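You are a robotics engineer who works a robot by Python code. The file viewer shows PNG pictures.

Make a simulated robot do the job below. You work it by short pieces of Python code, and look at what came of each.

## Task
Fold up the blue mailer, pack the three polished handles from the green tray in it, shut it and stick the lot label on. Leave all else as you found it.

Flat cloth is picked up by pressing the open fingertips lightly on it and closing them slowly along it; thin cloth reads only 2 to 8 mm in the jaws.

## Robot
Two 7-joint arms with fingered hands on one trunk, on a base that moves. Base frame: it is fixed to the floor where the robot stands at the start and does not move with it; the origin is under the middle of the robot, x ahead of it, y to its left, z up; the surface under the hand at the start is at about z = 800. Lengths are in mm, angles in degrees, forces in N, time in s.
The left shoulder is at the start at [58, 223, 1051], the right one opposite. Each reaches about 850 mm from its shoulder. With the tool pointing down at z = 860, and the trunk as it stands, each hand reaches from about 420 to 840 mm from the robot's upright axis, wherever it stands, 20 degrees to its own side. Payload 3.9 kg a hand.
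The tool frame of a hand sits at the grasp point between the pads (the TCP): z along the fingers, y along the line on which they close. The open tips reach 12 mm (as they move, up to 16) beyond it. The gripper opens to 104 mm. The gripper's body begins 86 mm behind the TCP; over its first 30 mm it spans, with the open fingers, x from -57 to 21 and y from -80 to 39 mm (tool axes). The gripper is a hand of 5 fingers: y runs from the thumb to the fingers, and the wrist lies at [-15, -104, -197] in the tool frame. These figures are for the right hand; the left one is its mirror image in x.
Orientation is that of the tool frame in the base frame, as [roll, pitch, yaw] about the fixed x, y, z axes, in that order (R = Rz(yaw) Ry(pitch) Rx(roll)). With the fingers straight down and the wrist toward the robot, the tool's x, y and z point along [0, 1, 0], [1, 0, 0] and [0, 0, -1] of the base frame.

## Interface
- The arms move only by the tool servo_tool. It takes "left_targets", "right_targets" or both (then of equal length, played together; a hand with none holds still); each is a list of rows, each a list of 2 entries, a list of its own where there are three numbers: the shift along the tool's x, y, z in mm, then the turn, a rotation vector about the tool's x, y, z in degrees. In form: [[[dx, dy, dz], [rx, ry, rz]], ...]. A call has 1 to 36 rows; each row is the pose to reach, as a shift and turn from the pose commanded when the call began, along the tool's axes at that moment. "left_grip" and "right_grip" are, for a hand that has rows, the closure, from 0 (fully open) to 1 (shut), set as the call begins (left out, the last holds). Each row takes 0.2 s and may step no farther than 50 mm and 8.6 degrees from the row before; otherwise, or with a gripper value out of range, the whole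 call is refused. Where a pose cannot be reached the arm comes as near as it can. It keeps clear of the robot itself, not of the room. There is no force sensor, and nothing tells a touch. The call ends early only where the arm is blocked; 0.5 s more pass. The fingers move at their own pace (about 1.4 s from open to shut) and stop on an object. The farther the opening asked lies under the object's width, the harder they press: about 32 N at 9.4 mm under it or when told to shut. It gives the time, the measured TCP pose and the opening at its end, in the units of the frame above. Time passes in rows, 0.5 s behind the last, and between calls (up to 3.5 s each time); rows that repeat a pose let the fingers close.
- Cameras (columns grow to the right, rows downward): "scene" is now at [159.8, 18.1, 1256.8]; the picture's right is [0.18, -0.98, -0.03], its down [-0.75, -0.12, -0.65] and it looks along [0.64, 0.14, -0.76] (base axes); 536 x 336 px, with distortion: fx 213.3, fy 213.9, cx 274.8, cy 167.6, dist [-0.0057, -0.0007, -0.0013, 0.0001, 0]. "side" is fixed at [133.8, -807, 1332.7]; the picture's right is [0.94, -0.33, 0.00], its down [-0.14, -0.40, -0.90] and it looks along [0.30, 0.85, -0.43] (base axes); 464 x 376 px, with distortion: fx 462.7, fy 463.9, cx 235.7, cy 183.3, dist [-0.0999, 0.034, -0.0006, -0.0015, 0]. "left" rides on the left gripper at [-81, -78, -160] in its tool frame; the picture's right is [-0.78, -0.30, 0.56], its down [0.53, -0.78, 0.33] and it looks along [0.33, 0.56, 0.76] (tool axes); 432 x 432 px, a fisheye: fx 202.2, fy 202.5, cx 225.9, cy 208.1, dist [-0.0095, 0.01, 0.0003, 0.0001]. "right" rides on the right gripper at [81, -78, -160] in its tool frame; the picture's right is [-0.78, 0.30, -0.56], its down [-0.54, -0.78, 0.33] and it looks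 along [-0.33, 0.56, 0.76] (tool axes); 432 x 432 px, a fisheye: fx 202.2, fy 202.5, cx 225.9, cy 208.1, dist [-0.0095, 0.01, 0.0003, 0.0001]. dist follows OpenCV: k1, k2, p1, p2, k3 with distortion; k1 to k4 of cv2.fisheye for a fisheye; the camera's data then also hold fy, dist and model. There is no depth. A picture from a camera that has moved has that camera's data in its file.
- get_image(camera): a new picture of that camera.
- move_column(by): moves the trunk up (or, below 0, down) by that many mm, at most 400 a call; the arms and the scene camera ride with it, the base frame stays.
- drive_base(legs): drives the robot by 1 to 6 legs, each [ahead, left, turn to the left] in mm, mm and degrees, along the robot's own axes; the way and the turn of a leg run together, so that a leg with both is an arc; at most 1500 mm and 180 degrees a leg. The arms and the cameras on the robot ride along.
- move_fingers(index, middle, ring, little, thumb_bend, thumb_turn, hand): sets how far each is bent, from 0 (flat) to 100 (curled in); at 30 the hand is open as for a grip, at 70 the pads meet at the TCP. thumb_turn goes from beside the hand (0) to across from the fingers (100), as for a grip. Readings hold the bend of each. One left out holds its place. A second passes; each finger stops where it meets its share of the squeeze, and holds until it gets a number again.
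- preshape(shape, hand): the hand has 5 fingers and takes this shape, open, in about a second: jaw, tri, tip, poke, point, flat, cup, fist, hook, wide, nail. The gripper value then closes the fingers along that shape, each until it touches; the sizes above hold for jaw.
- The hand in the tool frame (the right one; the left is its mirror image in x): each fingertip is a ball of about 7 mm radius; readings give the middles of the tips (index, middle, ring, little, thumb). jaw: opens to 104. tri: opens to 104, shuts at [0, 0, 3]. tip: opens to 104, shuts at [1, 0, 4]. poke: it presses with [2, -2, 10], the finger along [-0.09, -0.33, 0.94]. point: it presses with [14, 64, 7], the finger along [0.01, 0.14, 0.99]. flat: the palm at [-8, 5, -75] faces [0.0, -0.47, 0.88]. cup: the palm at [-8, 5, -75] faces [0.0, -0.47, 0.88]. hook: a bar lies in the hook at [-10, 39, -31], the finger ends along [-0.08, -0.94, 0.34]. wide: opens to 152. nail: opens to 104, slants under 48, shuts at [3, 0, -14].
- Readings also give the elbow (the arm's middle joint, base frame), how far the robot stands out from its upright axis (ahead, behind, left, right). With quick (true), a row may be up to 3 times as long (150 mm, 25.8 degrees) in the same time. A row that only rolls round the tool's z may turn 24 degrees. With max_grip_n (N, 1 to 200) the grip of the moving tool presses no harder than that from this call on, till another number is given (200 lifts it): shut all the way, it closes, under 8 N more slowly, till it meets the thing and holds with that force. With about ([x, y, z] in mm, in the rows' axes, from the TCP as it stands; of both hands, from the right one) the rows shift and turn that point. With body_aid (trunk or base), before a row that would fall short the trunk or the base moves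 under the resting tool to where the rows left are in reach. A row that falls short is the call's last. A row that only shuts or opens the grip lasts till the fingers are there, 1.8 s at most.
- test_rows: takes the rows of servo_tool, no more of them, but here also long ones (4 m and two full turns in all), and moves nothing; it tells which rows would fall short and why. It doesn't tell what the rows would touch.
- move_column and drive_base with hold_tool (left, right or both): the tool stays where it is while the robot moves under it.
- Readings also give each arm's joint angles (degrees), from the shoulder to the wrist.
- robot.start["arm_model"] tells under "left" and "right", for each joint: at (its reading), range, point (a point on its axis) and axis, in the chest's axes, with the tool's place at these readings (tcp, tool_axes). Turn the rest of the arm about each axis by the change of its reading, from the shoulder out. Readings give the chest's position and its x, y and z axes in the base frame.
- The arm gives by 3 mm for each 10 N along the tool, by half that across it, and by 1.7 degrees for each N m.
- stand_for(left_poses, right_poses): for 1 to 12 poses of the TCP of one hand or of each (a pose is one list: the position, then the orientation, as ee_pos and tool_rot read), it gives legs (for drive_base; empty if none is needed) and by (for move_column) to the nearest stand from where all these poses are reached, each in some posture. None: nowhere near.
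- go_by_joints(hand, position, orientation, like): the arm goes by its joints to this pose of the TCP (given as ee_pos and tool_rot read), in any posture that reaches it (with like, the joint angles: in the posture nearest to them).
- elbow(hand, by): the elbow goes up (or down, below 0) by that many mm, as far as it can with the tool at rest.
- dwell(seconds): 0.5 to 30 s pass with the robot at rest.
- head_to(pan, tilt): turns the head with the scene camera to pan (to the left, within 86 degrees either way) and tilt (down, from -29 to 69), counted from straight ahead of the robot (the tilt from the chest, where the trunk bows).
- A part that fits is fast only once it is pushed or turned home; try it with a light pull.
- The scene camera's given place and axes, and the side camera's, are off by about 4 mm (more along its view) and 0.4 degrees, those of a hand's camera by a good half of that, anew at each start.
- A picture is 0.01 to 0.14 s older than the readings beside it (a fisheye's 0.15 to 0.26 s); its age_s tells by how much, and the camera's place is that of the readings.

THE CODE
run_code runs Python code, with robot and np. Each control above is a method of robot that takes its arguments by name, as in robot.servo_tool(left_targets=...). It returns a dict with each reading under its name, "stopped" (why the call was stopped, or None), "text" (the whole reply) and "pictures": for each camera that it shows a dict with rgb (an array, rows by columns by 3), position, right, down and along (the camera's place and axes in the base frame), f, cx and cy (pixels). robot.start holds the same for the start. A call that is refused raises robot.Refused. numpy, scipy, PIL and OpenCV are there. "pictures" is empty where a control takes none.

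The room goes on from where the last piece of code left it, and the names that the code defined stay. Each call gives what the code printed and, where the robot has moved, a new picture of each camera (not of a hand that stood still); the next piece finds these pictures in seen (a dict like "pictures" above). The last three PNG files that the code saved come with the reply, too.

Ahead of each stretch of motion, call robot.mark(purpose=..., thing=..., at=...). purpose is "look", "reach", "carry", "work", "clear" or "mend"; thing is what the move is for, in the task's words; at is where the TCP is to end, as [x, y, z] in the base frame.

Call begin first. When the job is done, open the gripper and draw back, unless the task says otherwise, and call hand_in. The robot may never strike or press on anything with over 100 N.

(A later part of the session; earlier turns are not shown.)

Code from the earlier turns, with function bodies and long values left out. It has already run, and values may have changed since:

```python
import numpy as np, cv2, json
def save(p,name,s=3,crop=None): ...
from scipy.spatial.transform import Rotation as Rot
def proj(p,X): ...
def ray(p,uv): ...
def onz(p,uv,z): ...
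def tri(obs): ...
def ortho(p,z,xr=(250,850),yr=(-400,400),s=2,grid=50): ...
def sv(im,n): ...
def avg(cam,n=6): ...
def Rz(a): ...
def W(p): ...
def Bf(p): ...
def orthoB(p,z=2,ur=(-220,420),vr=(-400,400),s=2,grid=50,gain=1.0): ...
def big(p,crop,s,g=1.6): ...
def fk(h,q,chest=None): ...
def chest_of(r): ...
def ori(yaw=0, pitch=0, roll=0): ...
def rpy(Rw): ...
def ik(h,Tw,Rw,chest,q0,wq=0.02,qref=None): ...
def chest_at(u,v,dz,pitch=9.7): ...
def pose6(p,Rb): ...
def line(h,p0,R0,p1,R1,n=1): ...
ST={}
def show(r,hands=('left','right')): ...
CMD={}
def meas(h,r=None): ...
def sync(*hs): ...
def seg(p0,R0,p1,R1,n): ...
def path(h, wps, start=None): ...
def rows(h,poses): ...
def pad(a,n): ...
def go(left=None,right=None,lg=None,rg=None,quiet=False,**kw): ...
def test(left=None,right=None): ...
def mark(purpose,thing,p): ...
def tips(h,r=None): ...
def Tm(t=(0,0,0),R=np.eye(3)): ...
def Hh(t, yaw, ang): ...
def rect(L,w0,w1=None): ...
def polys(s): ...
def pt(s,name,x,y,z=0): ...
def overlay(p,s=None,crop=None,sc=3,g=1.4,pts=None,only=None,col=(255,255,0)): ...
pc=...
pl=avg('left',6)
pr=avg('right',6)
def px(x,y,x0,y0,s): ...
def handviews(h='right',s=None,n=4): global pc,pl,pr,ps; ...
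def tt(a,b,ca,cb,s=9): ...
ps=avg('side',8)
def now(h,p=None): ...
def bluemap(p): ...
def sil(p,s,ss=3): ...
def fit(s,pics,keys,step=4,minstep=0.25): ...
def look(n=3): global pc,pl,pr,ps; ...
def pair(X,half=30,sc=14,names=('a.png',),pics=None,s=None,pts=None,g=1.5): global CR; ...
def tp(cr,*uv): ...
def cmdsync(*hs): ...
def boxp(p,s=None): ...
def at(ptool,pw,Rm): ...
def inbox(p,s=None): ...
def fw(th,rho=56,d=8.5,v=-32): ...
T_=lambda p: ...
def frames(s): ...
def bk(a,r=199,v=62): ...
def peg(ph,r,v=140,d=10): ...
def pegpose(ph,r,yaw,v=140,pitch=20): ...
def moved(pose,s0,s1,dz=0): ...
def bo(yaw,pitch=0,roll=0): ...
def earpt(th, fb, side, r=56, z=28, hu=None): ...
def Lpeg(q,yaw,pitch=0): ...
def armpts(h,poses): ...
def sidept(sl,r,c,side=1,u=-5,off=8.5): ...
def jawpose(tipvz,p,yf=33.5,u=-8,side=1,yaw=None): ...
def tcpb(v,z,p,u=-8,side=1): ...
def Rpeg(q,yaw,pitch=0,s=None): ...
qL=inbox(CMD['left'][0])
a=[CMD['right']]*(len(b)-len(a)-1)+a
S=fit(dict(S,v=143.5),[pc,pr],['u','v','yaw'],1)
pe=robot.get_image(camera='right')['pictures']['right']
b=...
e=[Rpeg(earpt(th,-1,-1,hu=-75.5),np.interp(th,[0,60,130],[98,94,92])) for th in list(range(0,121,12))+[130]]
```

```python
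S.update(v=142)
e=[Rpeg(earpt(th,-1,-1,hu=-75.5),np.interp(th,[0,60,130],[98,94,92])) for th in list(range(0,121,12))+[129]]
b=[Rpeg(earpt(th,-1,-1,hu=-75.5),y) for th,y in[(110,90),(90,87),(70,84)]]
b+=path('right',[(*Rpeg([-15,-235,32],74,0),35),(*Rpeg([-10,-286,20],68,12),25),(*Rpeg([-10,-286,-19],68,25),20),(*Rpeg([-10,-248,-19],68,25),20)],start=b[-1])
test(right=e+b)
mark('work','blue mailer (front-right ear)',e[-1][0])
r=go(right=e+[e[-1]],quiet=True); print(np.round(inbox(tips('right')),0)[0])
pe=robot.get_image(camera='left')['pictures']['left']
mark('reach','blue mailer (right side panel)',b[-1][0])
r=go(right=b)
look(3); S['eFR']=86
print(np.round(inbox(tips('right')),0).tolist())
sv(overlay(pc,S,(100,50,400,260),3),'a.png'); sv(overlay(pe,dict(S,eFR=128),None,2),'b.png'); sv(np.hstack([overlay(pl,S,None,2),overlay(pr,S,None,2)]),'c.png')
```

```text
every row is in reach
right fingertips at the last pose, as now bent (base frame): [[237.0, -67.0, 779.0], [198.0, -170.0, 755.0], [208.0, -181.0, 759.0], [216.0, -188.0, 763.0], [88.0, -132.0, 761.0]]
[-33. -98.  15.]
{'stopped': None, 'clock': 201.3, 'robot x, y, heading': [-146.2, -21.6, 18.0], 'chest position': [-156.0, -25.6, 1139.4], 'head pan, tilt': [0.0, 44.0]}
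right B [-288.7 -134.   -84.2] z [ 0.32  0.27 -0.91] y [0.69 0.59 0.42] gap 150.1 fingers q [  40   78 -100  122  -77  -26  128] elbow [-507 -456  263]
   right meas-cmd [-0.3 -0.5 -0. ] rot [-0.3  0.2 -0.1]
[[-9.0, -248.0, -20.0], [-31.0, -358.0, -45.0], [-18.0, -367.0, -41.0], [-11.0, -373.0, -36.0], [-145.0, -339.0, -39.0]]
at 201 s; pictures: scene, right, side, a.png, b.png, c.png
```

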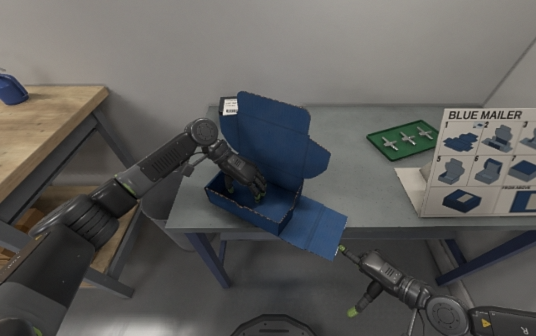

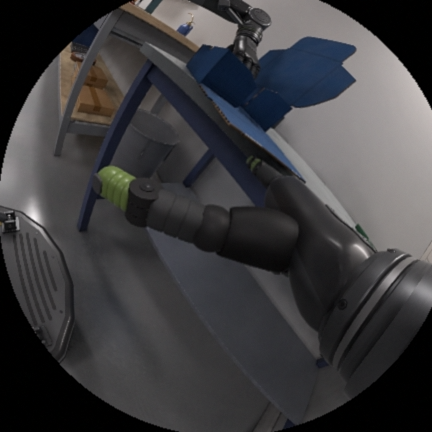

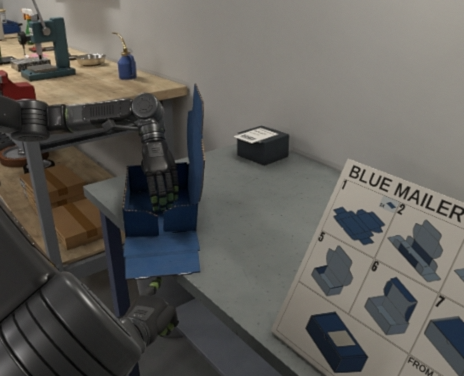

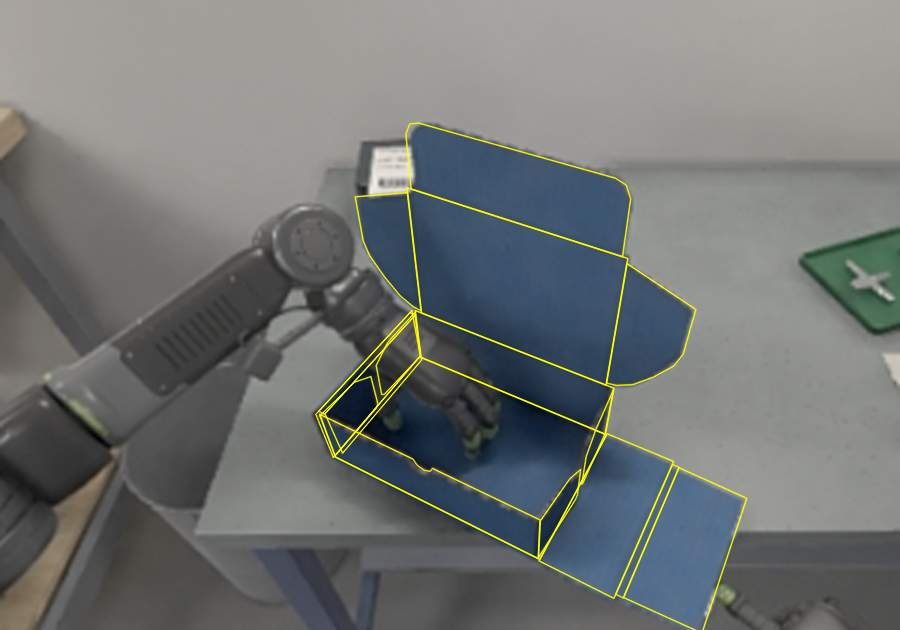

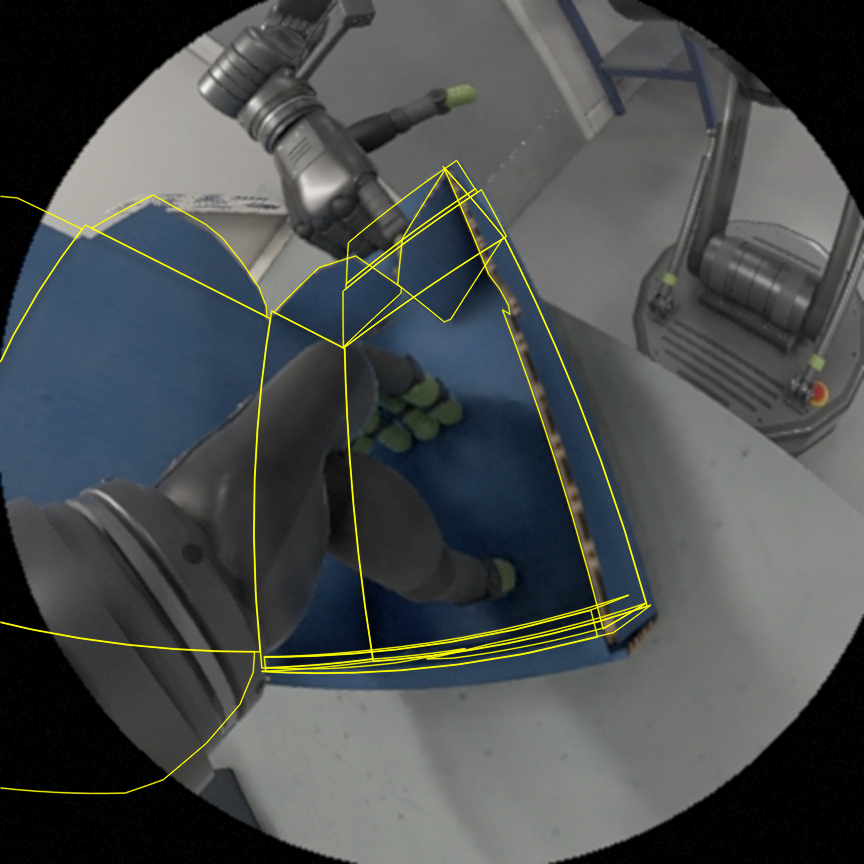

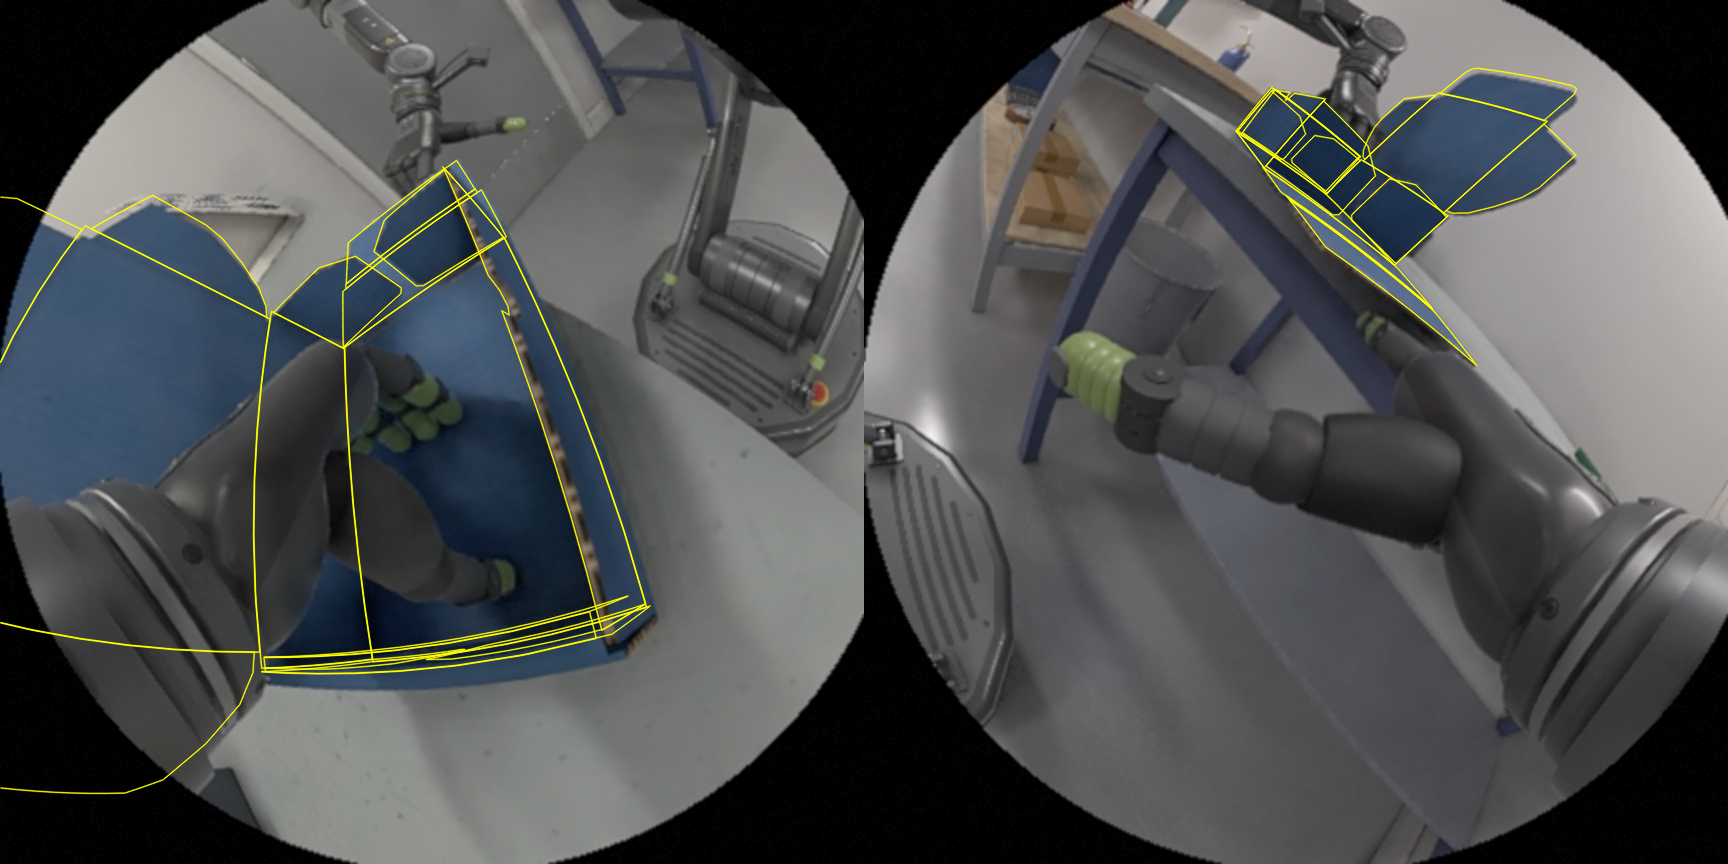

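```python
ks=[(0,0,50,25),(8,3,48,25),(17,6,46,25),(26,9,44,23),(35,12,42,21),(44,15,41,18),(53,18,40,15),(62,21,40,12),(71,25,40,9),(80,29,40,6),(86,36,40,3)]+[(89,48,40,0),(90,62,42,-5),(90,76,44,-10),(90,90,45,-15),(90,103,45,-20),(90,114,45,-24)]
e=[Rpeg(sidept(a,b_,c,-1,u=-8),68,p) for a,b_,c,p in ks]
test(right=e)
armpts('right',e[::2])
print(ST['right_bend'])
sv(overlay(ps,None,(100,150,220,300),6,2.0),'a.png'); sv(overlay(pl,None,(150,60,290,200),7,2.0),'b.png')
```

```text
right hand would fall short: row 8, 9 (row 8: joint 4 at its end (1 is at the shoulder); short by 24.0 mm and 3.0 degrees; another posture of the arm reaches the last pose; with body_aid the robot looks for a place from which the rows are in reach)
right fingertips at the last pose, as now bent (base frame): [[270.0, 111.0, 866.0], [240.0, 24.0, 931.0], [253.0, 16.0, 937.0], [263.0, 13.0, 941.0], [138.0, 73.0, 955.0]]
[ 41  79 -99 124 -74 -24 126] err 0.0 elbow [-511. -459.  268.] wrist [-411. -260.   62.]
[ 45  83 -99 131 -61 -22 115] err 0.0 elbow [-522. -464.  290.] wrist [-408. -253.  105.]
[  59   85 -102  139  -20  -22   80] err 0.0 elbow [-519. -465.  303.] wrist [-394. -230.  159.]
[  78   80 -108  141   21  -28   54] err 13.1 elbow [-485. -460.  309.] wrist [-357. -205.  207.]
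[  90   68 -107  141   40  -43   51] err 13.0 elbow [-419. -437.  320.] wrist [-325. -157.  253.]
[  94   56 -105  140   46  -55   57] err 0.0 elbow [-360. -402.  331.] wrist [-313. -107.  279.]
[  98   47 -104  133   58  -60   55] err 0.0 elbow [-319. -365.  347.] wrist [-283.  -68.  295.]
[  99   39 -103  124   71  -65   50] err 0.0 elbow [-291. -329.  357.] wrist [-250.  -34.  304.]
[ 100   33 -103  117   81  -70   46] err 0.0 elbow [-275. -303.  361.] wrist [-222.  -10.  305.]
[0.0, 95.0, 95.0, 95.0, 36.0, 11.0]
at 201 s; pictures: scene, side, a.png, b.png
```

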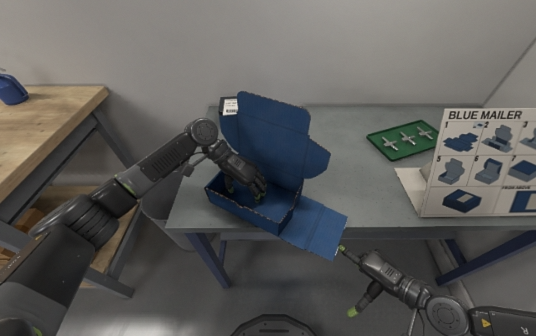

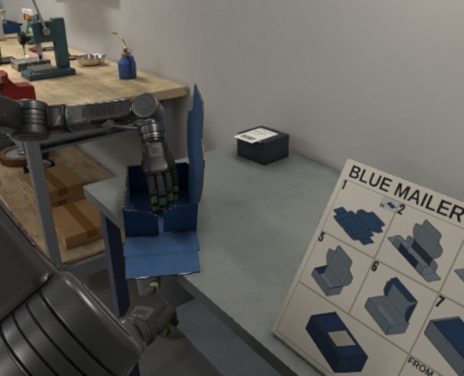

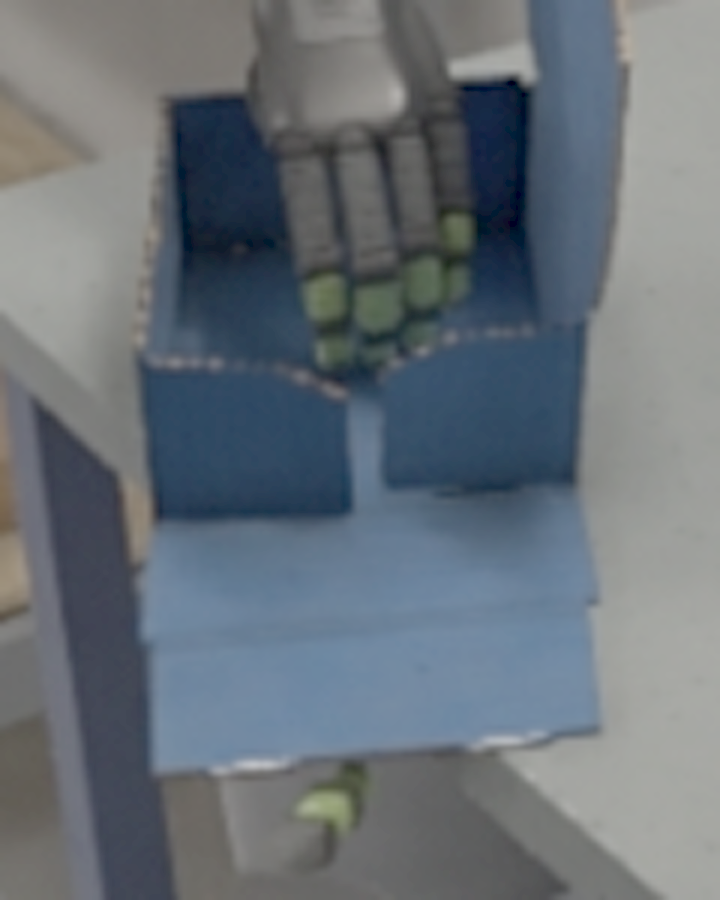

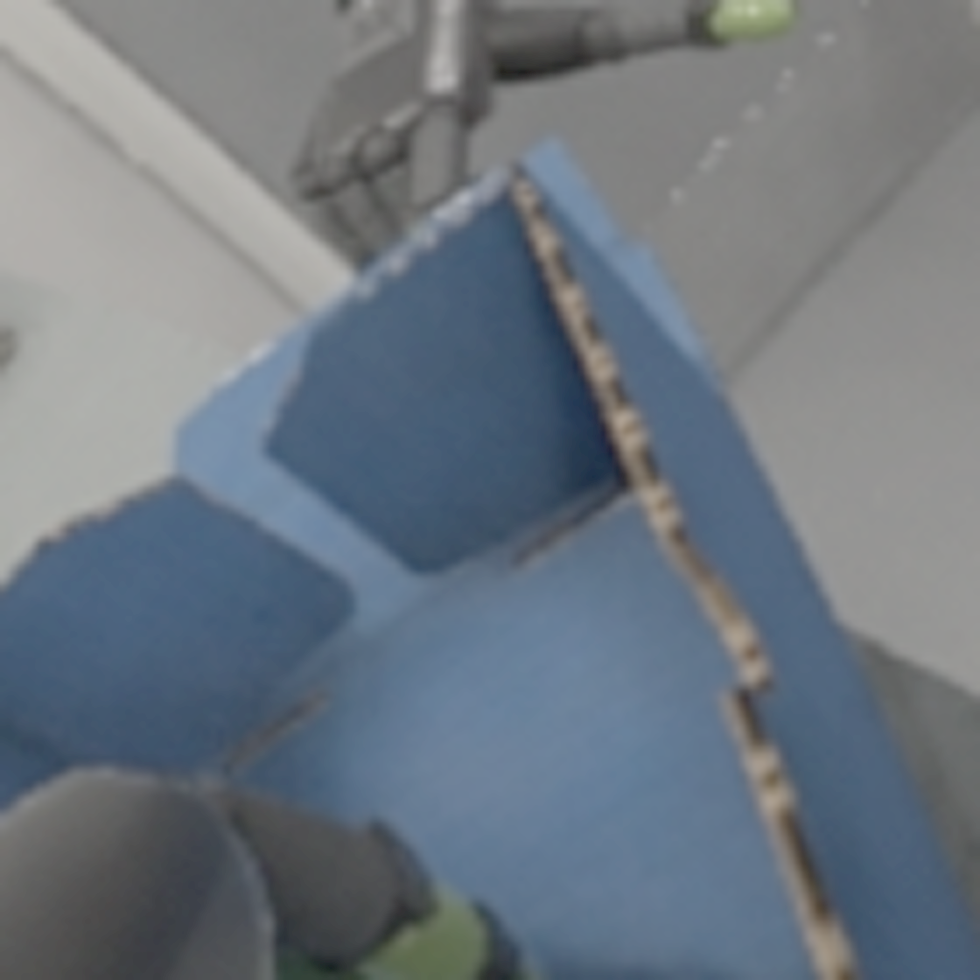

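```python
yw=[68,70,75,81,86,90,92,92,90,87,84,81,78,75,72,70,68]
e=[Rpeg(sidept(a,b_,c,-1,u=-8),y,p) for (a,b_,c,p),y in zip(ks,yw)]
t=robot.test_rows(right_targets=rows('right',e))['text']; print(t)
armpts('right',e[::2])
steps=[np.degrees(Rot.from_matrix(e[i+1][1]@e[i][1].T).magnitude()) for i in range(len(e)-1)]; print(np.round(steps,1),np.round([np.linalg.norm(e[i+1][0]-e[i][0]) for i in range(len(e)-1)]))
for P,Rm in e[:6]: print((P+Rm@[-42,3,-24]).round(0),(P+Rm@[-10,3,-24]).round(0))
```

```text
right hand would fall short: row 14, 15, 16, 17 (row 14: joint 6, 7 at its end (1 is at the shoulder); short by 10.0 mm and 6.0 degrees; another posture of the arm reaches the last pose; with body_aid the robot looks for a place from which the rows are in reach)
right fingertips at the last pose, as now bent (base frame): [[270.0, 111.0, 866.0], [240.0, 24.0, 931.0], [253.0, 16.0, 937.0], [263.0, 13.0, 941.0], [138.0, 73.0, 955.0]]
[ 41  79 -99 124 -74 -24 126] err 0.0 elbow [-511. -459.  268.] wrist [-411. -260.   62.]
[ 46  84 -95 127 -83 -12 136] err 0.0 elbow [-523. -465.  294.] wrist [-384. -273.  105.]
[ 51  84 -84 126 -65  10 123] err 0.0 elbow [-517. -465.  301.] wrist [-328. -274.  159.]
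[ 62  79 -81 127 -83  27 148] err 0.0 elbow [-486. -458.  294.] wrist [-285. -247.  213.]
[  35   63  -40  129 -103   55  169] err 0.1 elbow [-462. -427.  207.] wrist [-269. -198.  254.]
[  25   23  -14  130 -127  100  169] err 0.0 elbow [-433. -264.   60.] wrist [-264. -140.  279.]
[  26   10  -16  129 -143  112  169] err 11.8 elbow [-417. -192.   45.] wrist [-259.  -95.  285.]
[  25    6  -19  127 -153  112  169] err 44.6 elbow [-425. -166.   38.] wrist [-256.  -65.  269.]
[  23    3  -21  124 -161  112  169] err 70.7 elbow [-433. -149.   34.] wrist [-253.  -46.  254.]
[2.  5.  6.3 5.4 5.  3.6 3.  3.6 4.2 4.2 4.2 5.8 5.8 5.8 5.4 4.5] [21. 23. 25. 24. 24. 23. 22. 22. 21. 17. 14. 12.  9.  8.  5.  4.]
[-264. -170.  -49.] [-285. -145.  -49.]
[-260. -169.  -29.] [-282. -145.  -29.]
[-249. -166.   -7.] [-272. -144.   -7.]
[-235. -160.   16.] [-260. -141.   16.]
[-221. -150.   36.] [-248. -133.   36.]
[-208. -138.   56.] [-236. -123.   56.]
at 201 s; pictures: scene, side
```

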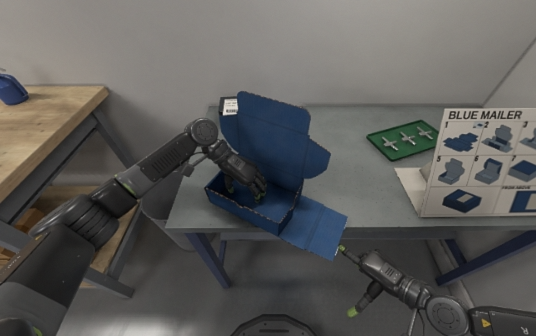

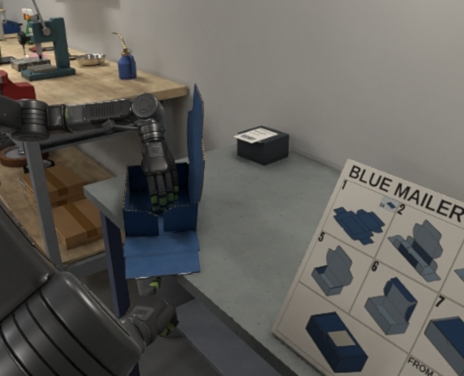

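```python
pp=[25,24,20,14,8,3,-1,-4,-6,-7,-8,-9,-11,-14,-17,-21,-24]
for ym in (68,72,76):
    yw=np.interp(range(17),[0,3,6,10,16],[68,68,ym,ym,68])
    e=[Rpeg(sidept(a,b_,c,-1,u=-6),y,p) for (a,b_,c,_),y,p in zip(ks,yw,pp)]
    print(ym,robot.test_rows(right_targets=rows('right',e))['text'].split('\n')[0])
    armpts('right',e[:12])
```

```text
68 right hand would fall short: row 6, 7 (row 6: joint 4 at its end (1 is at the shoulder); short by 10.0 mm and 2.0 degrees; another posture of the arm reaches the last pose; with body_aid the robot looks for a place from which the rows are in reach)
[ 41  79 -99 123 -74 -24 126] err 0.0 elbow [-511. -459.  269.] wrist [-410. -261.   62.]
[ 44  82 -99 128 -65 -22 119] err 0.0 elbow [-518. -462.  283.] wrist [-408. -258.   87.]
[  52   85 -102  134  -37  -19   94] err 0.0 elbow [-524. -465.  300.] wrist [-401. -250.  126.]
[  63   86 -103  140    4  -24   60] err 0.0 elbow [-524. -467.  310.] wrist [-388. -234.  172.]
[  73   84 -102  141   36  -31   39] err 9.8 elbow [-510. -465.  312.] wrist [-361. -222.  209.]
[ 80  79 -99 141  52 -42  33] err 14.9 elbow [-480. -459.  313.] wrist [-336. -201.  245.]
[ 85  73 -96 141  59 -52  35] err 12.6 elbow [-445. -448.  315.] wrist [-321. -175.  274.]
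[ 88  67 -94 141  62 -60  40] err 6.1 elbow [-412. -434.  319.] wrist [-314. -149.  295.]
[ 90  61 -93 140  63 -64  44] err 0.0 elbow [-384. -418.  323.] wrist [-308. -125.  308.]
[ 91  56 -92 137  64 -66  46] err 0.0 elbow [-358. -400.  325.] wrist [-296. -104.  314.]
[ 92  52 -92 135  65 -68  48] err 0.0 elbow [-339. -384.  326.] wrist [-285.  -86.  316.]
[ 91  48 -92 132  65 -69  48] err 0.0 elbow [-324. -370.  325.] wrist [-276.  -71.  314.]
72 every row is in reach
[ 41  79 -99 123 -74 -24 126] err 0.0 elbow [-511. -459.  269.] wrist [-410. -261.   62.]
[ 44  82 -99 128 -65 -22 119] err 0.0 elbow [-518. -462.  283.] wrist [-408. -258.   87.]
[  52   85 -102  134  -37  -19   94] err 0.0 elbow [-524. -465.  300.] wrist [-401. -250.  126.]
[  63   86 -103  140    4  -24   60] err 0.0 elbow [-524. -467.  310.] wrist [-388. -234.  172.]
[  73   84 -102  141   37  -31   37] err 6.6 elbow [-511. -465.  313.] wrist [-361. -223.  211.]
[ 80  80 -99 141  54 -41  29] err 8.8 elbow [-484. -460.  314.] wrist [-336. -204.  246.]
[ 85  74 -96 141  60 -50  30] err 4.4 elbow [-452. -451.  317.] wrist [-322. -181.  274.]
[ 88  69 -94 141  63 -57  34] err 0.0 elbow [-421. -438.  320.] wrist [-313. -156.  295.]
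[ 90  63 -93 138  66 -61  37] err 0.0 elbow [-389. -422.  325.] wrist [-298. -133.  308.]
[ 91  57 -93 136  67 -64  39] err 0.0 elbow [-364. -404.  327.] wrist [-286. -112.  314.]
[ 92  53 -92 133  68 -65  41] err 0.0 elbow [-344. -389.  327.] wrist [-275.  -94.  316.]
[ 92  49 -93 131  68 -66  43] err 0.0 elbow [-328. -374.  326.] wrist [-268.  -77.  314.]
76 every row is in reach
[ 41  79 -99 123 -74 -24 126] err 0.0 elbow [-511. -459.  269.] wrist [-410. -261.   62.]
[ 44  82 -99 128 -65 -22 119] err 0.0 elbow [-518. -462.  283.] wrist [-408. -258.   87.]
[  52   85 -102  134  -37  -19   94] err 0.0 elbow [-524. -465.  300.] wrist [-401. -250.  126.]
[  63   86 -103  140    4  -24   60] err 0.0 elbow [-524. -467.  310.] wrist [-388. -234.  172.]
[  73   85 -102  141   38  -31   34] err 3.4 elbow [-512. -465.  314.] wrist [-360. -224.  212.]
[ 80  81 -99 141  55 -41  26] err 2.7 elbow [-487. -461.  315.] wrist [-336. -207.  247.]
[ 85  75 -96 140  64 -49  23] err 0.0 elbow [-457. -452.  318.] wrist [-316. -187.  275.]
[ 89  69 -94 138  68 -55  26] err 0.0 elbow [-424. -440.  322.] wrist [-302. -164.  295.]
[ 91  63 -93 136  70 -59  29] err 0.0 elbow [-393. -424.  326.] wrist [-288. -140.  308.]
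[ 92  58 -93 134  71 -61  32] err 0.0 elbow [-368. -407.  328.] wrist [-276. -119.  314.]
[ 92  54 -93 131  71 -63  33] err 0.0 elbow [-348. -392.  329.] wrist [-265. -101.  316.]
[ 92  50 -93 129  70 -64  37] err 0.0 elbow [-332. -377.  328.] wrist [-260.  -83.  314.]
at 201 s; pictures: scene, side
```

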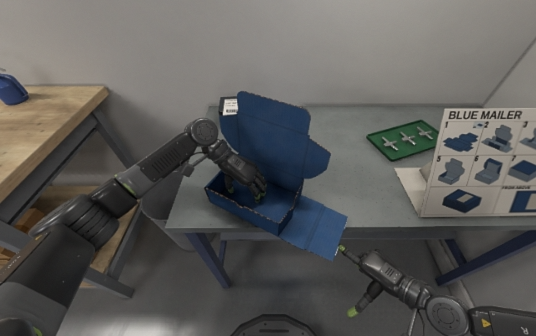

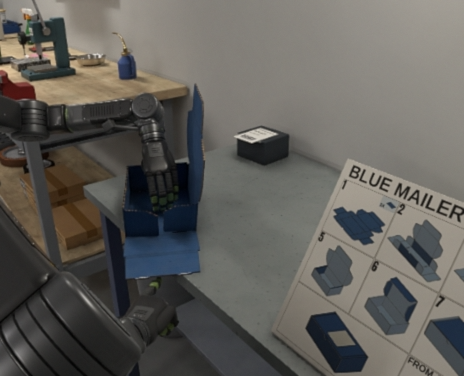

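```python
yw=np.interp(range(17),[0,2.5,6,10,16],[68,68,78,76,68])
K=np.c_[np.array(ks)[:,:3],yw,pp]
tt=[0,1,1.5,2,2.5,3,3.5,4,4.5]+list(range(5,17))
Ki=np.array([[np.interp(t,range(17),K[:,j]) for j in range(5)] for t in tt])
e=[Rpeg(sidept(a,b_,c,-1,u=-6),y,p) for a,b_,c,y,p in Ki]
t=robot.test_rows(right_targets=rows('right',e))['text']; print(t.split('\n')[0])
if t.startswith('every'):
    mark('work','blue mailer (right side wall)',e[-1][0])
    r=go(right=e)
    look(3); S.update(sR=90,r1R=56,r2R=56,eFR=90,eBR=90)
    print(np.round(inbox(tips('right')),0).tolist())
    only=['sR','r1R','r2R']
    sv(overlay(pc,S,(100,50,400,260),3,only=only),'a.png'); sv(np.hstack([overlay(pl,S,None,2,only=only),overlay(pr,S,None,2,only=only)]),'c.png')
```

```text
every row is in reach
{'stopped': None, 'clock': 206.0, 'robot x, y, heading': [-146.2, -21.5, 18.0], 'chest position': [-155.7, -23.4, 1142.7], 'head pan, tilt': [0.0, 44.0]}
right B [-217.    11.7   81.9] z [-0.3  -0.26 -0.92] y [ 0.7   0.59 -0.4 ] gap 142.3 fingers q [ 92  35 -95 117  76 -76  45] elbow [-276 -305  331]
   right meas-cmd [ 1.5  1.  -0.6] rot [ 0.  -0.5 -0.4]
[[-14.0, -71.0, 63.0], [-19.0, -159.0, 132.0], [-5.0, -164.0, 137.0], [4.0, -166.0, 142.0], [-129.0, -127.0, 154.0]]
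at 206 s; pictures: scene, right, side, a.png, c.png
```

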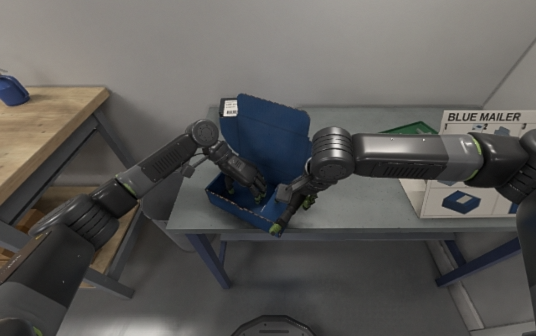

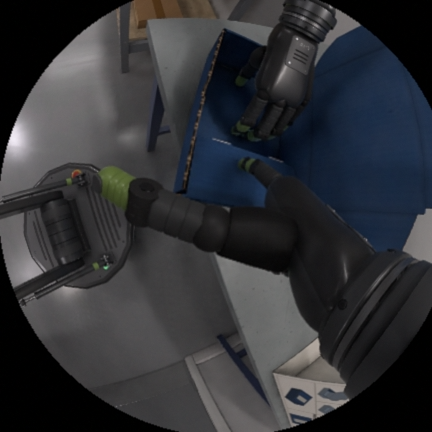

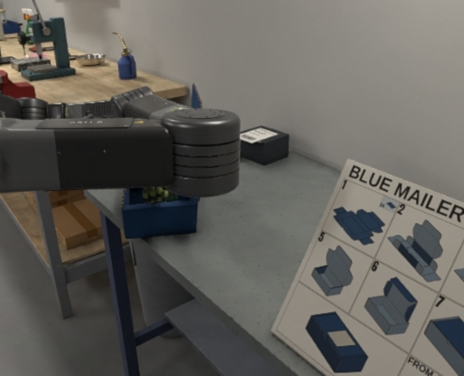

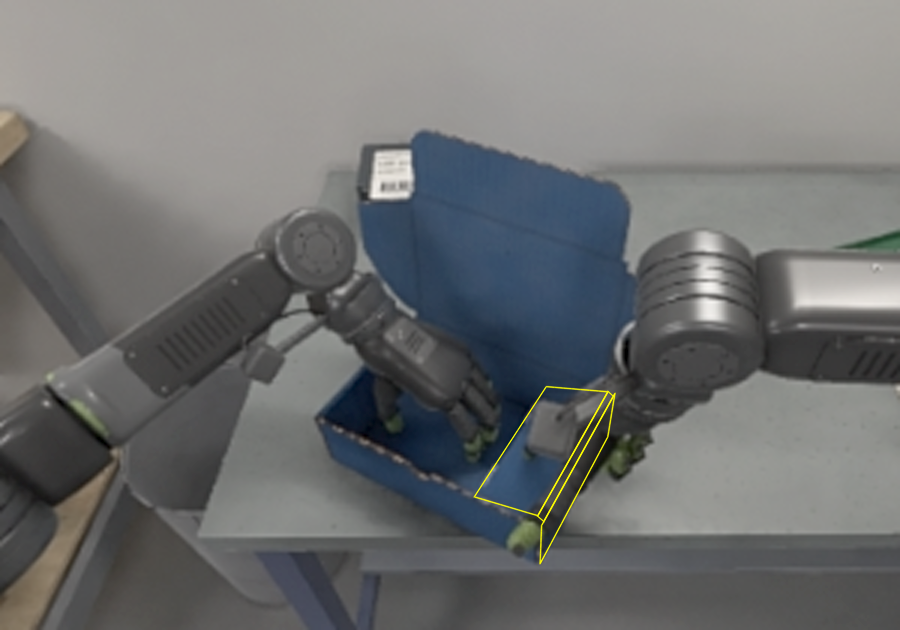

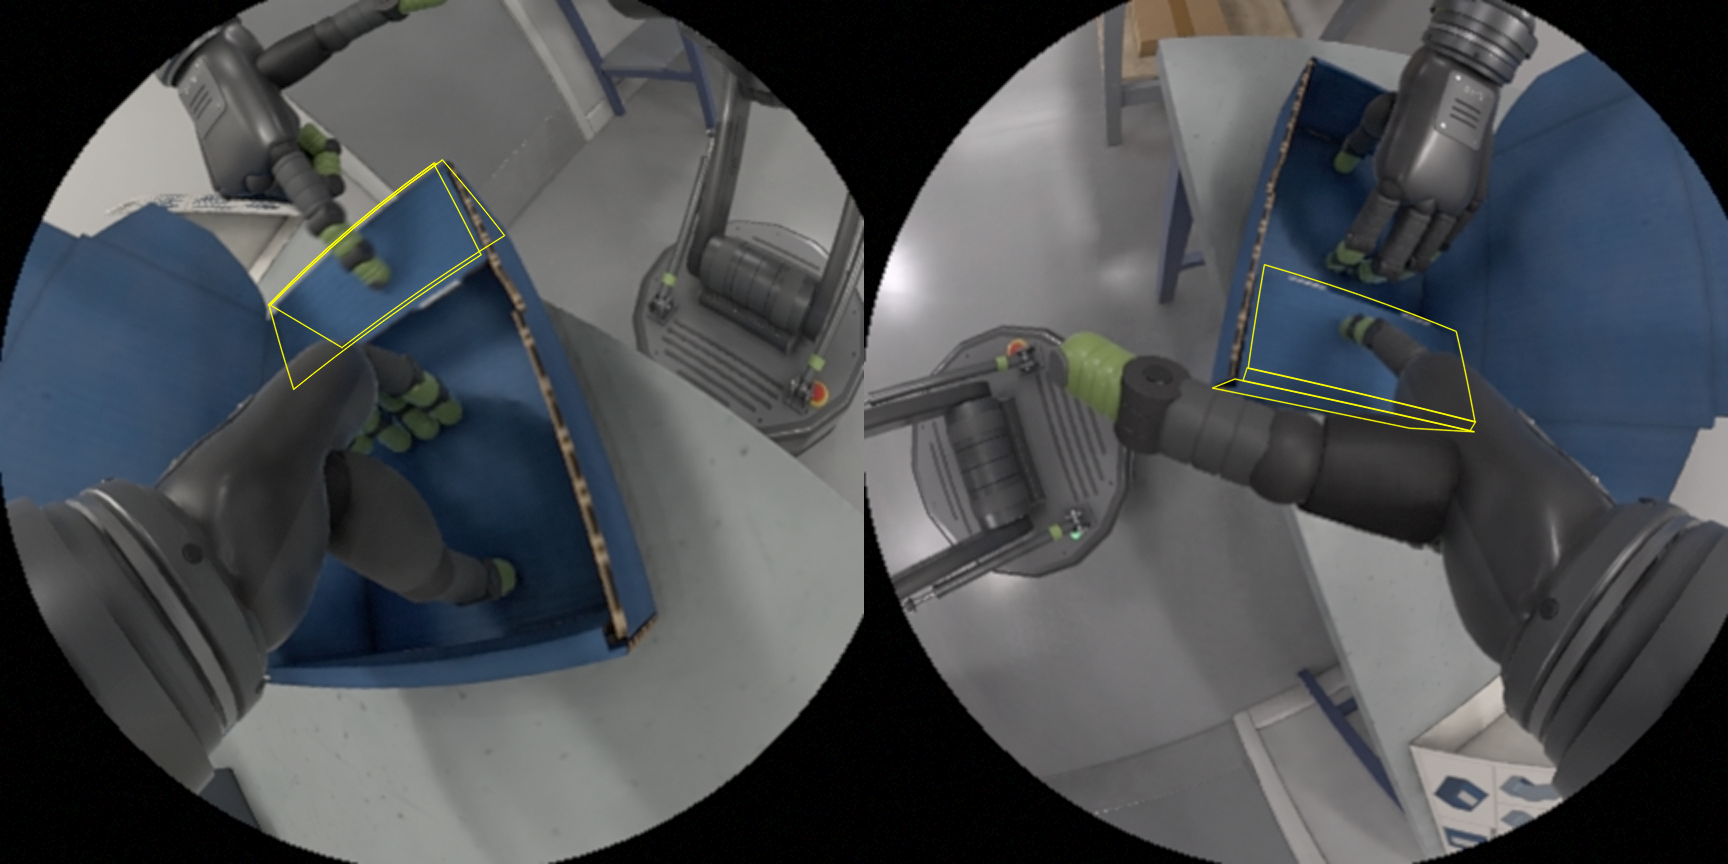

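```python
print(ST['right_bend'],ST['right_fingertips'][0])
kr=[(90,98,44,72,-17),(88,82,42,77,-10),(80,70,40,82,-3),(70,58,38,86,3),(60,48,36,89,8),(52,42,35,90,12)]
rel=[Rpeg(sidept(a,b_,c,-1,u=-6),y,p) for a,b_,c,y,p in kr]
kj=[(64,53,36,33),(73,57,37,34),(82,62,38,35),(89,68,40,36),(90,79,42,36),(90,91,43,32),(90,102,46,25),(90,112,48,18),(90,122,51,11)]
ej=[jawpose(sidept(a,b_,c)[1:],p,side=-1) for a,b_,c,p in kj]
for P,Rm in ej: print(inbox(P+Rm@[0,33.5,3.8]).round(0),inbox(P+Rm@[0,-33.5,3.8]).round(0),inbox(P).round(0))
bj=path('right',[(*jawpose([170,104],28,side=-1),25),(*ej[0],15)],start=rel[-1])
print(robot.test_rows(right_targets=rows('right',rel+bj+ej[1:]))['text'].split('\n')[0])
armpts('right',rel+bj+ej[1:]+[tcpb(114,31,0,side=-1)])
```

```text
[4.0, 95.0, 95.0, 95.0, 36.0, 11.0] [19.7, 91.0, -19.7]
[  -8. -140.  109.] [  -8. -196.   73.] [  -8. -170.   94.]
[  -8. -120.  111.] [  -8. -175.   74.] [  -8. -150.   95.]
[ -8. -99. 108.] [  -8. -154.   70.] [  -8. -129.   92.]
[ -8. -81. 103.] [  -8. -136.   63.] [  -8. -111.   86.]
[ -8. -73.  95.] [  -8. -128.   56.] [  -8. -103.   79.]
[ -8. -69.  86.] [  -8. -126.   51.] [  -8. -100.   72.]
[ -8. -65.  77.] [  -8. -126.   48.] [ -8. -97.  66.]
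[ -8. -64.  67.] [  -8. -128.   47.] [ -8. -97.  61.]
[ -8. -64.  57.] [  -8. -129.   44.] [ -8. -97.  54.]
every row is in reach
[ 91  40 -94 122  72 -70  41] err 0.0 elbow [-293. -332.  326.] wrist [-234.  -35.  303.]
[ 89  47 -94 125  69 -63  34] err 0.0 elbow [-319. -362.  321.] wrist [-244.  -69.  298.]
[ 87  56 -94 129  68 -53  24] err 0.0 elbow [-358. -398.  316.] wrist [-254. -114.  287.]
[ 85  65 -95 130  71 -43  11] err 0.0 elbow [-402. -426.  313.] wrist [-264. -160.  271.]
[ 82  72 -96 129  78 -34  -4] err 0.0 elbow [-440. -444.  312.] wrist [-272. -200.  249.]
[ 78  76 -98 128  86 -27 -17] err 0.0 elbow [-464. -452.  311.] wrist [-281. -226.  226.]
[ 77  76 -97 129  86 -21 -17] err 0.0 elbow [-460. -451.  309.] wrist [-284. -220.  224.]
[ 76  74 -97 129  85 -16 -16] err 0.0 elbow [-455. -449.  305.] wrist [-285. -213.  221.]
[ 75  73 -96 129  83 -11 -14] err 0.0 elbow [-448. -446.  300.] wrist [-286. -204.  217.]
[ 73  71 -95 129  80  -9 -11] err 0.0 elbow [-442. -443.  295.] wrist [-283. -198.  212.]
[ 71  70 -93 128  76  -8  -8] err 0.0 elbow [-436. -439.  288.] wrist [-280. -192.  207.]
[ 68  68 -90 127  72  -7  -5] err 0.0 elbow [-431. -435.  279.] wrist [-277. -186.  203.]
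[ 62  64 -83 126  64 -10   2] err 0.0 elbow [-420. -425.  257.] wrist [-268. -169.  200.]
[ 58  60 -78 124  59 -12   5] err 0.0 elbow [-408. -412.  237.] wrist [-259. -152.  194.]
[ 55  56 -76 121  56 -12   7] err 0.0 elbow [-399. -400.  219.] wrist [-252. -137.  184.]
[ 54  54 -75 120  55 -12   7] err 0.0 elbow [-395. -393.  211.] wrist [-248. -130.  177.]
[ 55  53 -75 119  54 -18   8] err 0.0 elbow [-386. -387.  211.] wrist [-243. -121.  183.]
[ 59  50 -76 119  56 -27  10] err 0.0 elbow [-369. -377.  216.] wrist [-235. -106.  201.]
[ 63  47 -78 118  58 -36  11] err 0.0 elbow [-352. -365.  222.] wrist [-227.  -90.  216.]
[ 66  44 -79 117  60 -44  12] err 0.0 elbow [-334. -352.  229.] wrist [-218.  -72.  228.]
[ 69  41 -82 114  63 -54  12] err 0.0 elbow [-319. -337.  236.] wrist [-209.  -55.  228.]
at 206 s; pictures: scene, side
```

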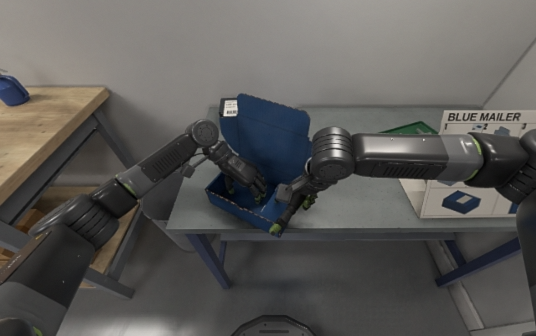

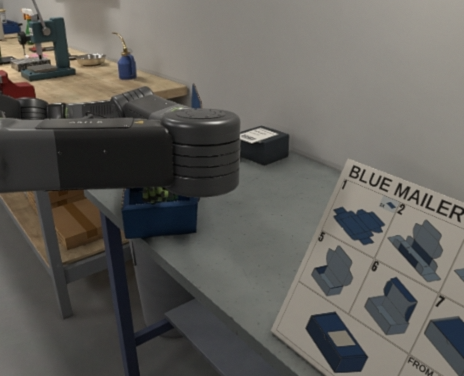

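```python
mark('clear','blue mailer (right inner panel)',rel[-1][0])
r=go(right=rel,quiet=True)
mark('reach','blue mailer (right inner panel)',ej[0][0])
r=robot.preshape(shape='jaw',hand='right'); show(r,['right']); print(r['right_bend'])
look(3); S.update(sR=64,r1R=26,r2R=27)
sv(overlay(pc,S,(100,50,400,260),3,only=only),'a.png'); sv(np.hstack([overlay(pl,S,None,2,only=only),overlay(pr,S,None,2,only=only)]),'c.png')
```

```text
{'stopped': None, 'clock': 208.8, 'robot x, y, heading': [-146.2, -21.6, 18.0], 'chest position': [-157.1, -25.9, 1143.4], 'head pan, tilt': [0.0, 44.0]}
right B [-230.7  -90.7   51.8] z [ 0.1   0.18 -0.98] y [0.45 0.87 0.2 ] gap 95.2 jaw q [ 76  76 -96 128  84 -27 -16] elbow [-465 -448  308]
[32.0, 31.0, 30.0, 33.0, 34.0, 97.0]
at 209 s; pictures: scene, right, side, a.png, c.png
```

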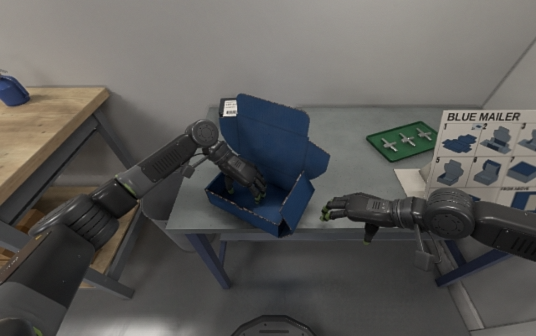

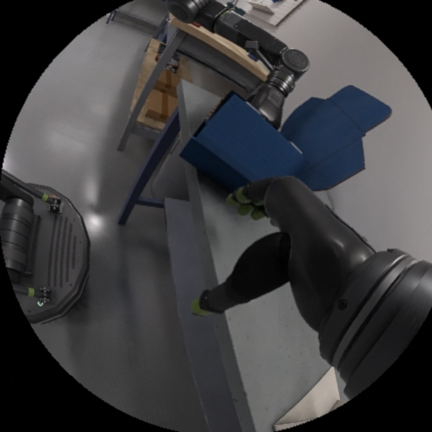

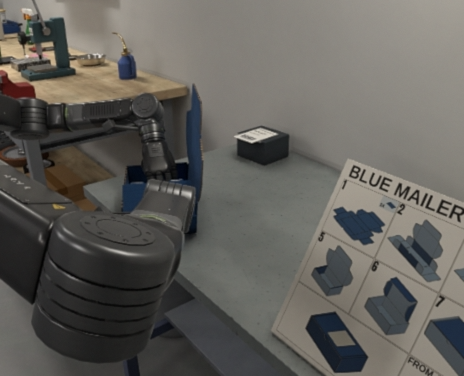

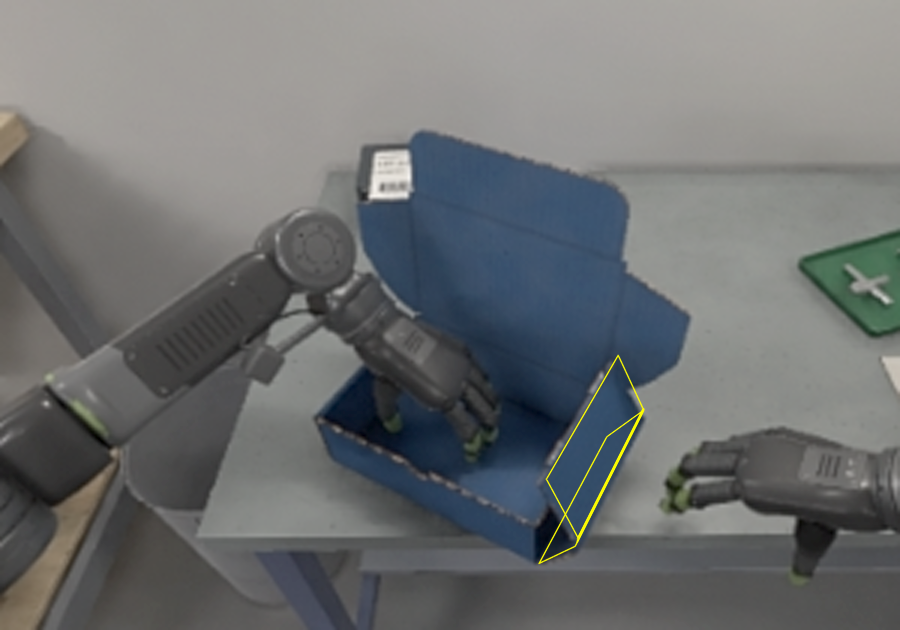

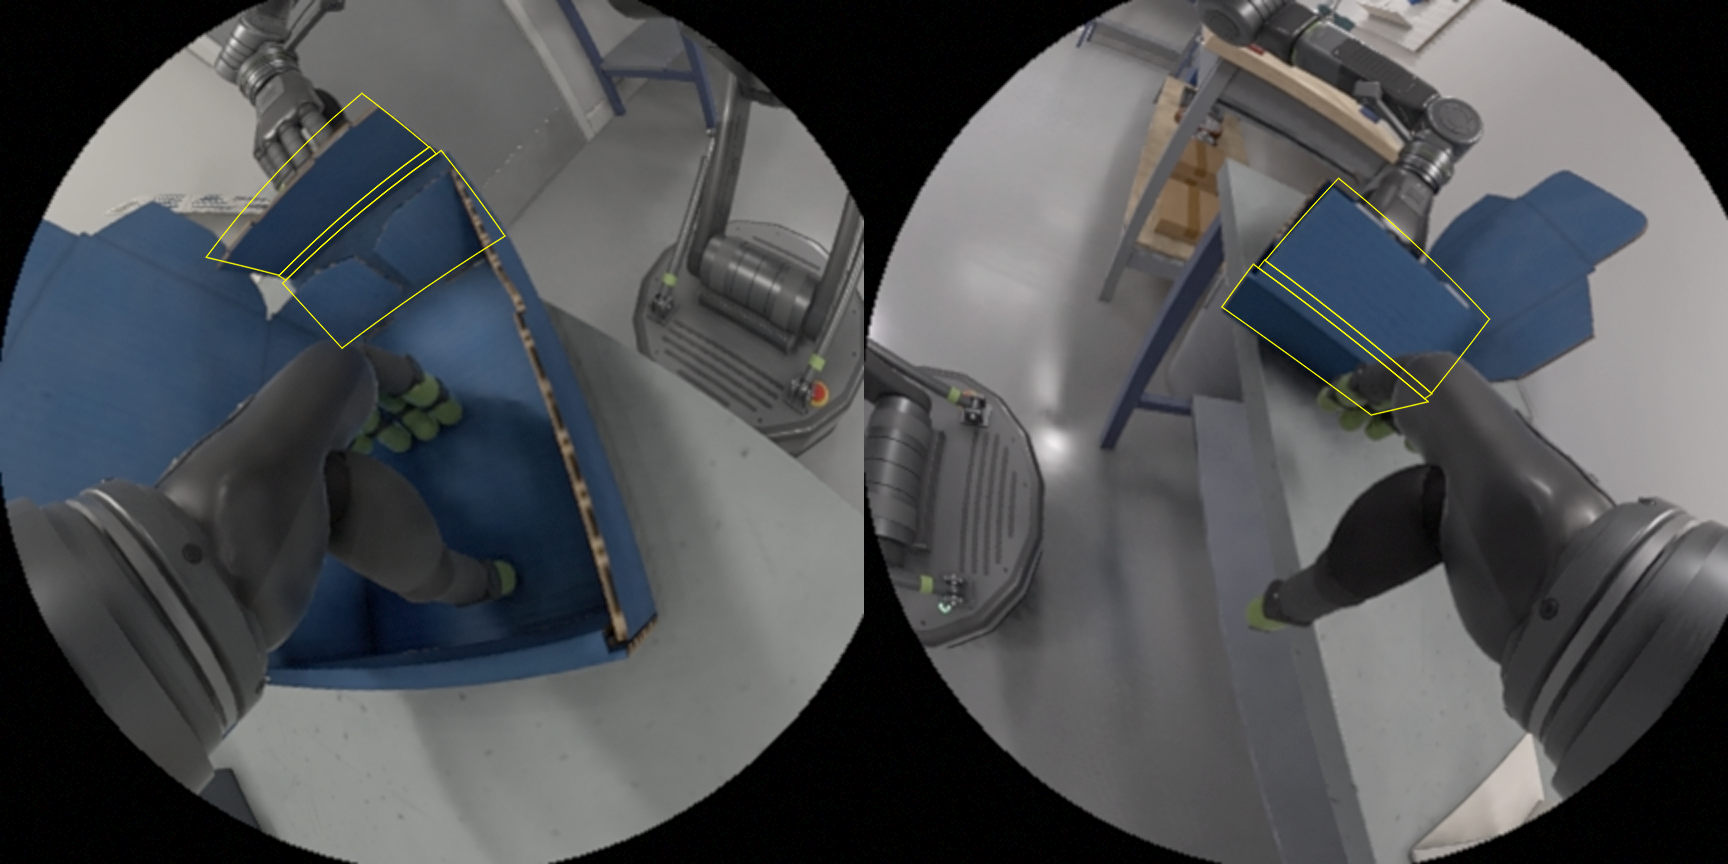

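```python
kj=[(63,60,36,27),(73,62,37,28),(82,65,38,30),(89,70,40,32),(90,80,42,33),(90,91,43,31),(90,102,46,25),(90,112,48,18),(90,122,51,11)]
ej=[jawpose(sidept(a,b_,c)[1:],p,side=-1) for a,b_,c,p in kj]
bj=path('right',[(*jawpose([165,104],24,side=-1),25),(*ej[0],15)])
t=robot.test_rows(right_targets=rows('right',bj+ej[1:]))['text'].split('\n')[0]; print(t)
r=go(right=bj,rg=0.5,max_grip_n=200,quiet=True)
mark('work','blue mailer (right inner panel)',tcpb(114,31,0,side=-1)[0])
r=go(right=ej[1:])
look(3); S.update(sR=90,r1R=61,r2R=61)
print(np.round(inbox(tips('right')),0).tolist())
sv(np.hstack([overlay(pl,S,None,2,only=only),overlay(pr,S,None,2,only=only)]),'c.png')
```

```text
every row is in reach
{'stopped': None, 'clock': 212.6, 'robot x, y, heading': [-146.2, -21.6, 18.0], 'chest position': [-156.2, -24.0, 1141.1], 'head pan, tilt': [0.0, 44.0]}
right B [-166.2   61.3   53.8] z [ 0.09  0.17 -0.98] y [0.46 0.87 0.19] gap 52.1 jaw q [ 75  45 -89 117  60 -38  17] elbow [-321 -350  258]
   right meas-cmd [ 0.2  1.9 -0.6] rot [ 0.1  0.2 -0.1]
[[-15.0, -63.0, 57.0], [2.0, -61.0, 56.0], [18.0, -62.0, 60.0], [34.0, -62.0, 72.0], [-9.0, -128.0, 45.0]]
at 213 s; pictures: scene, right, side, c.png
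```

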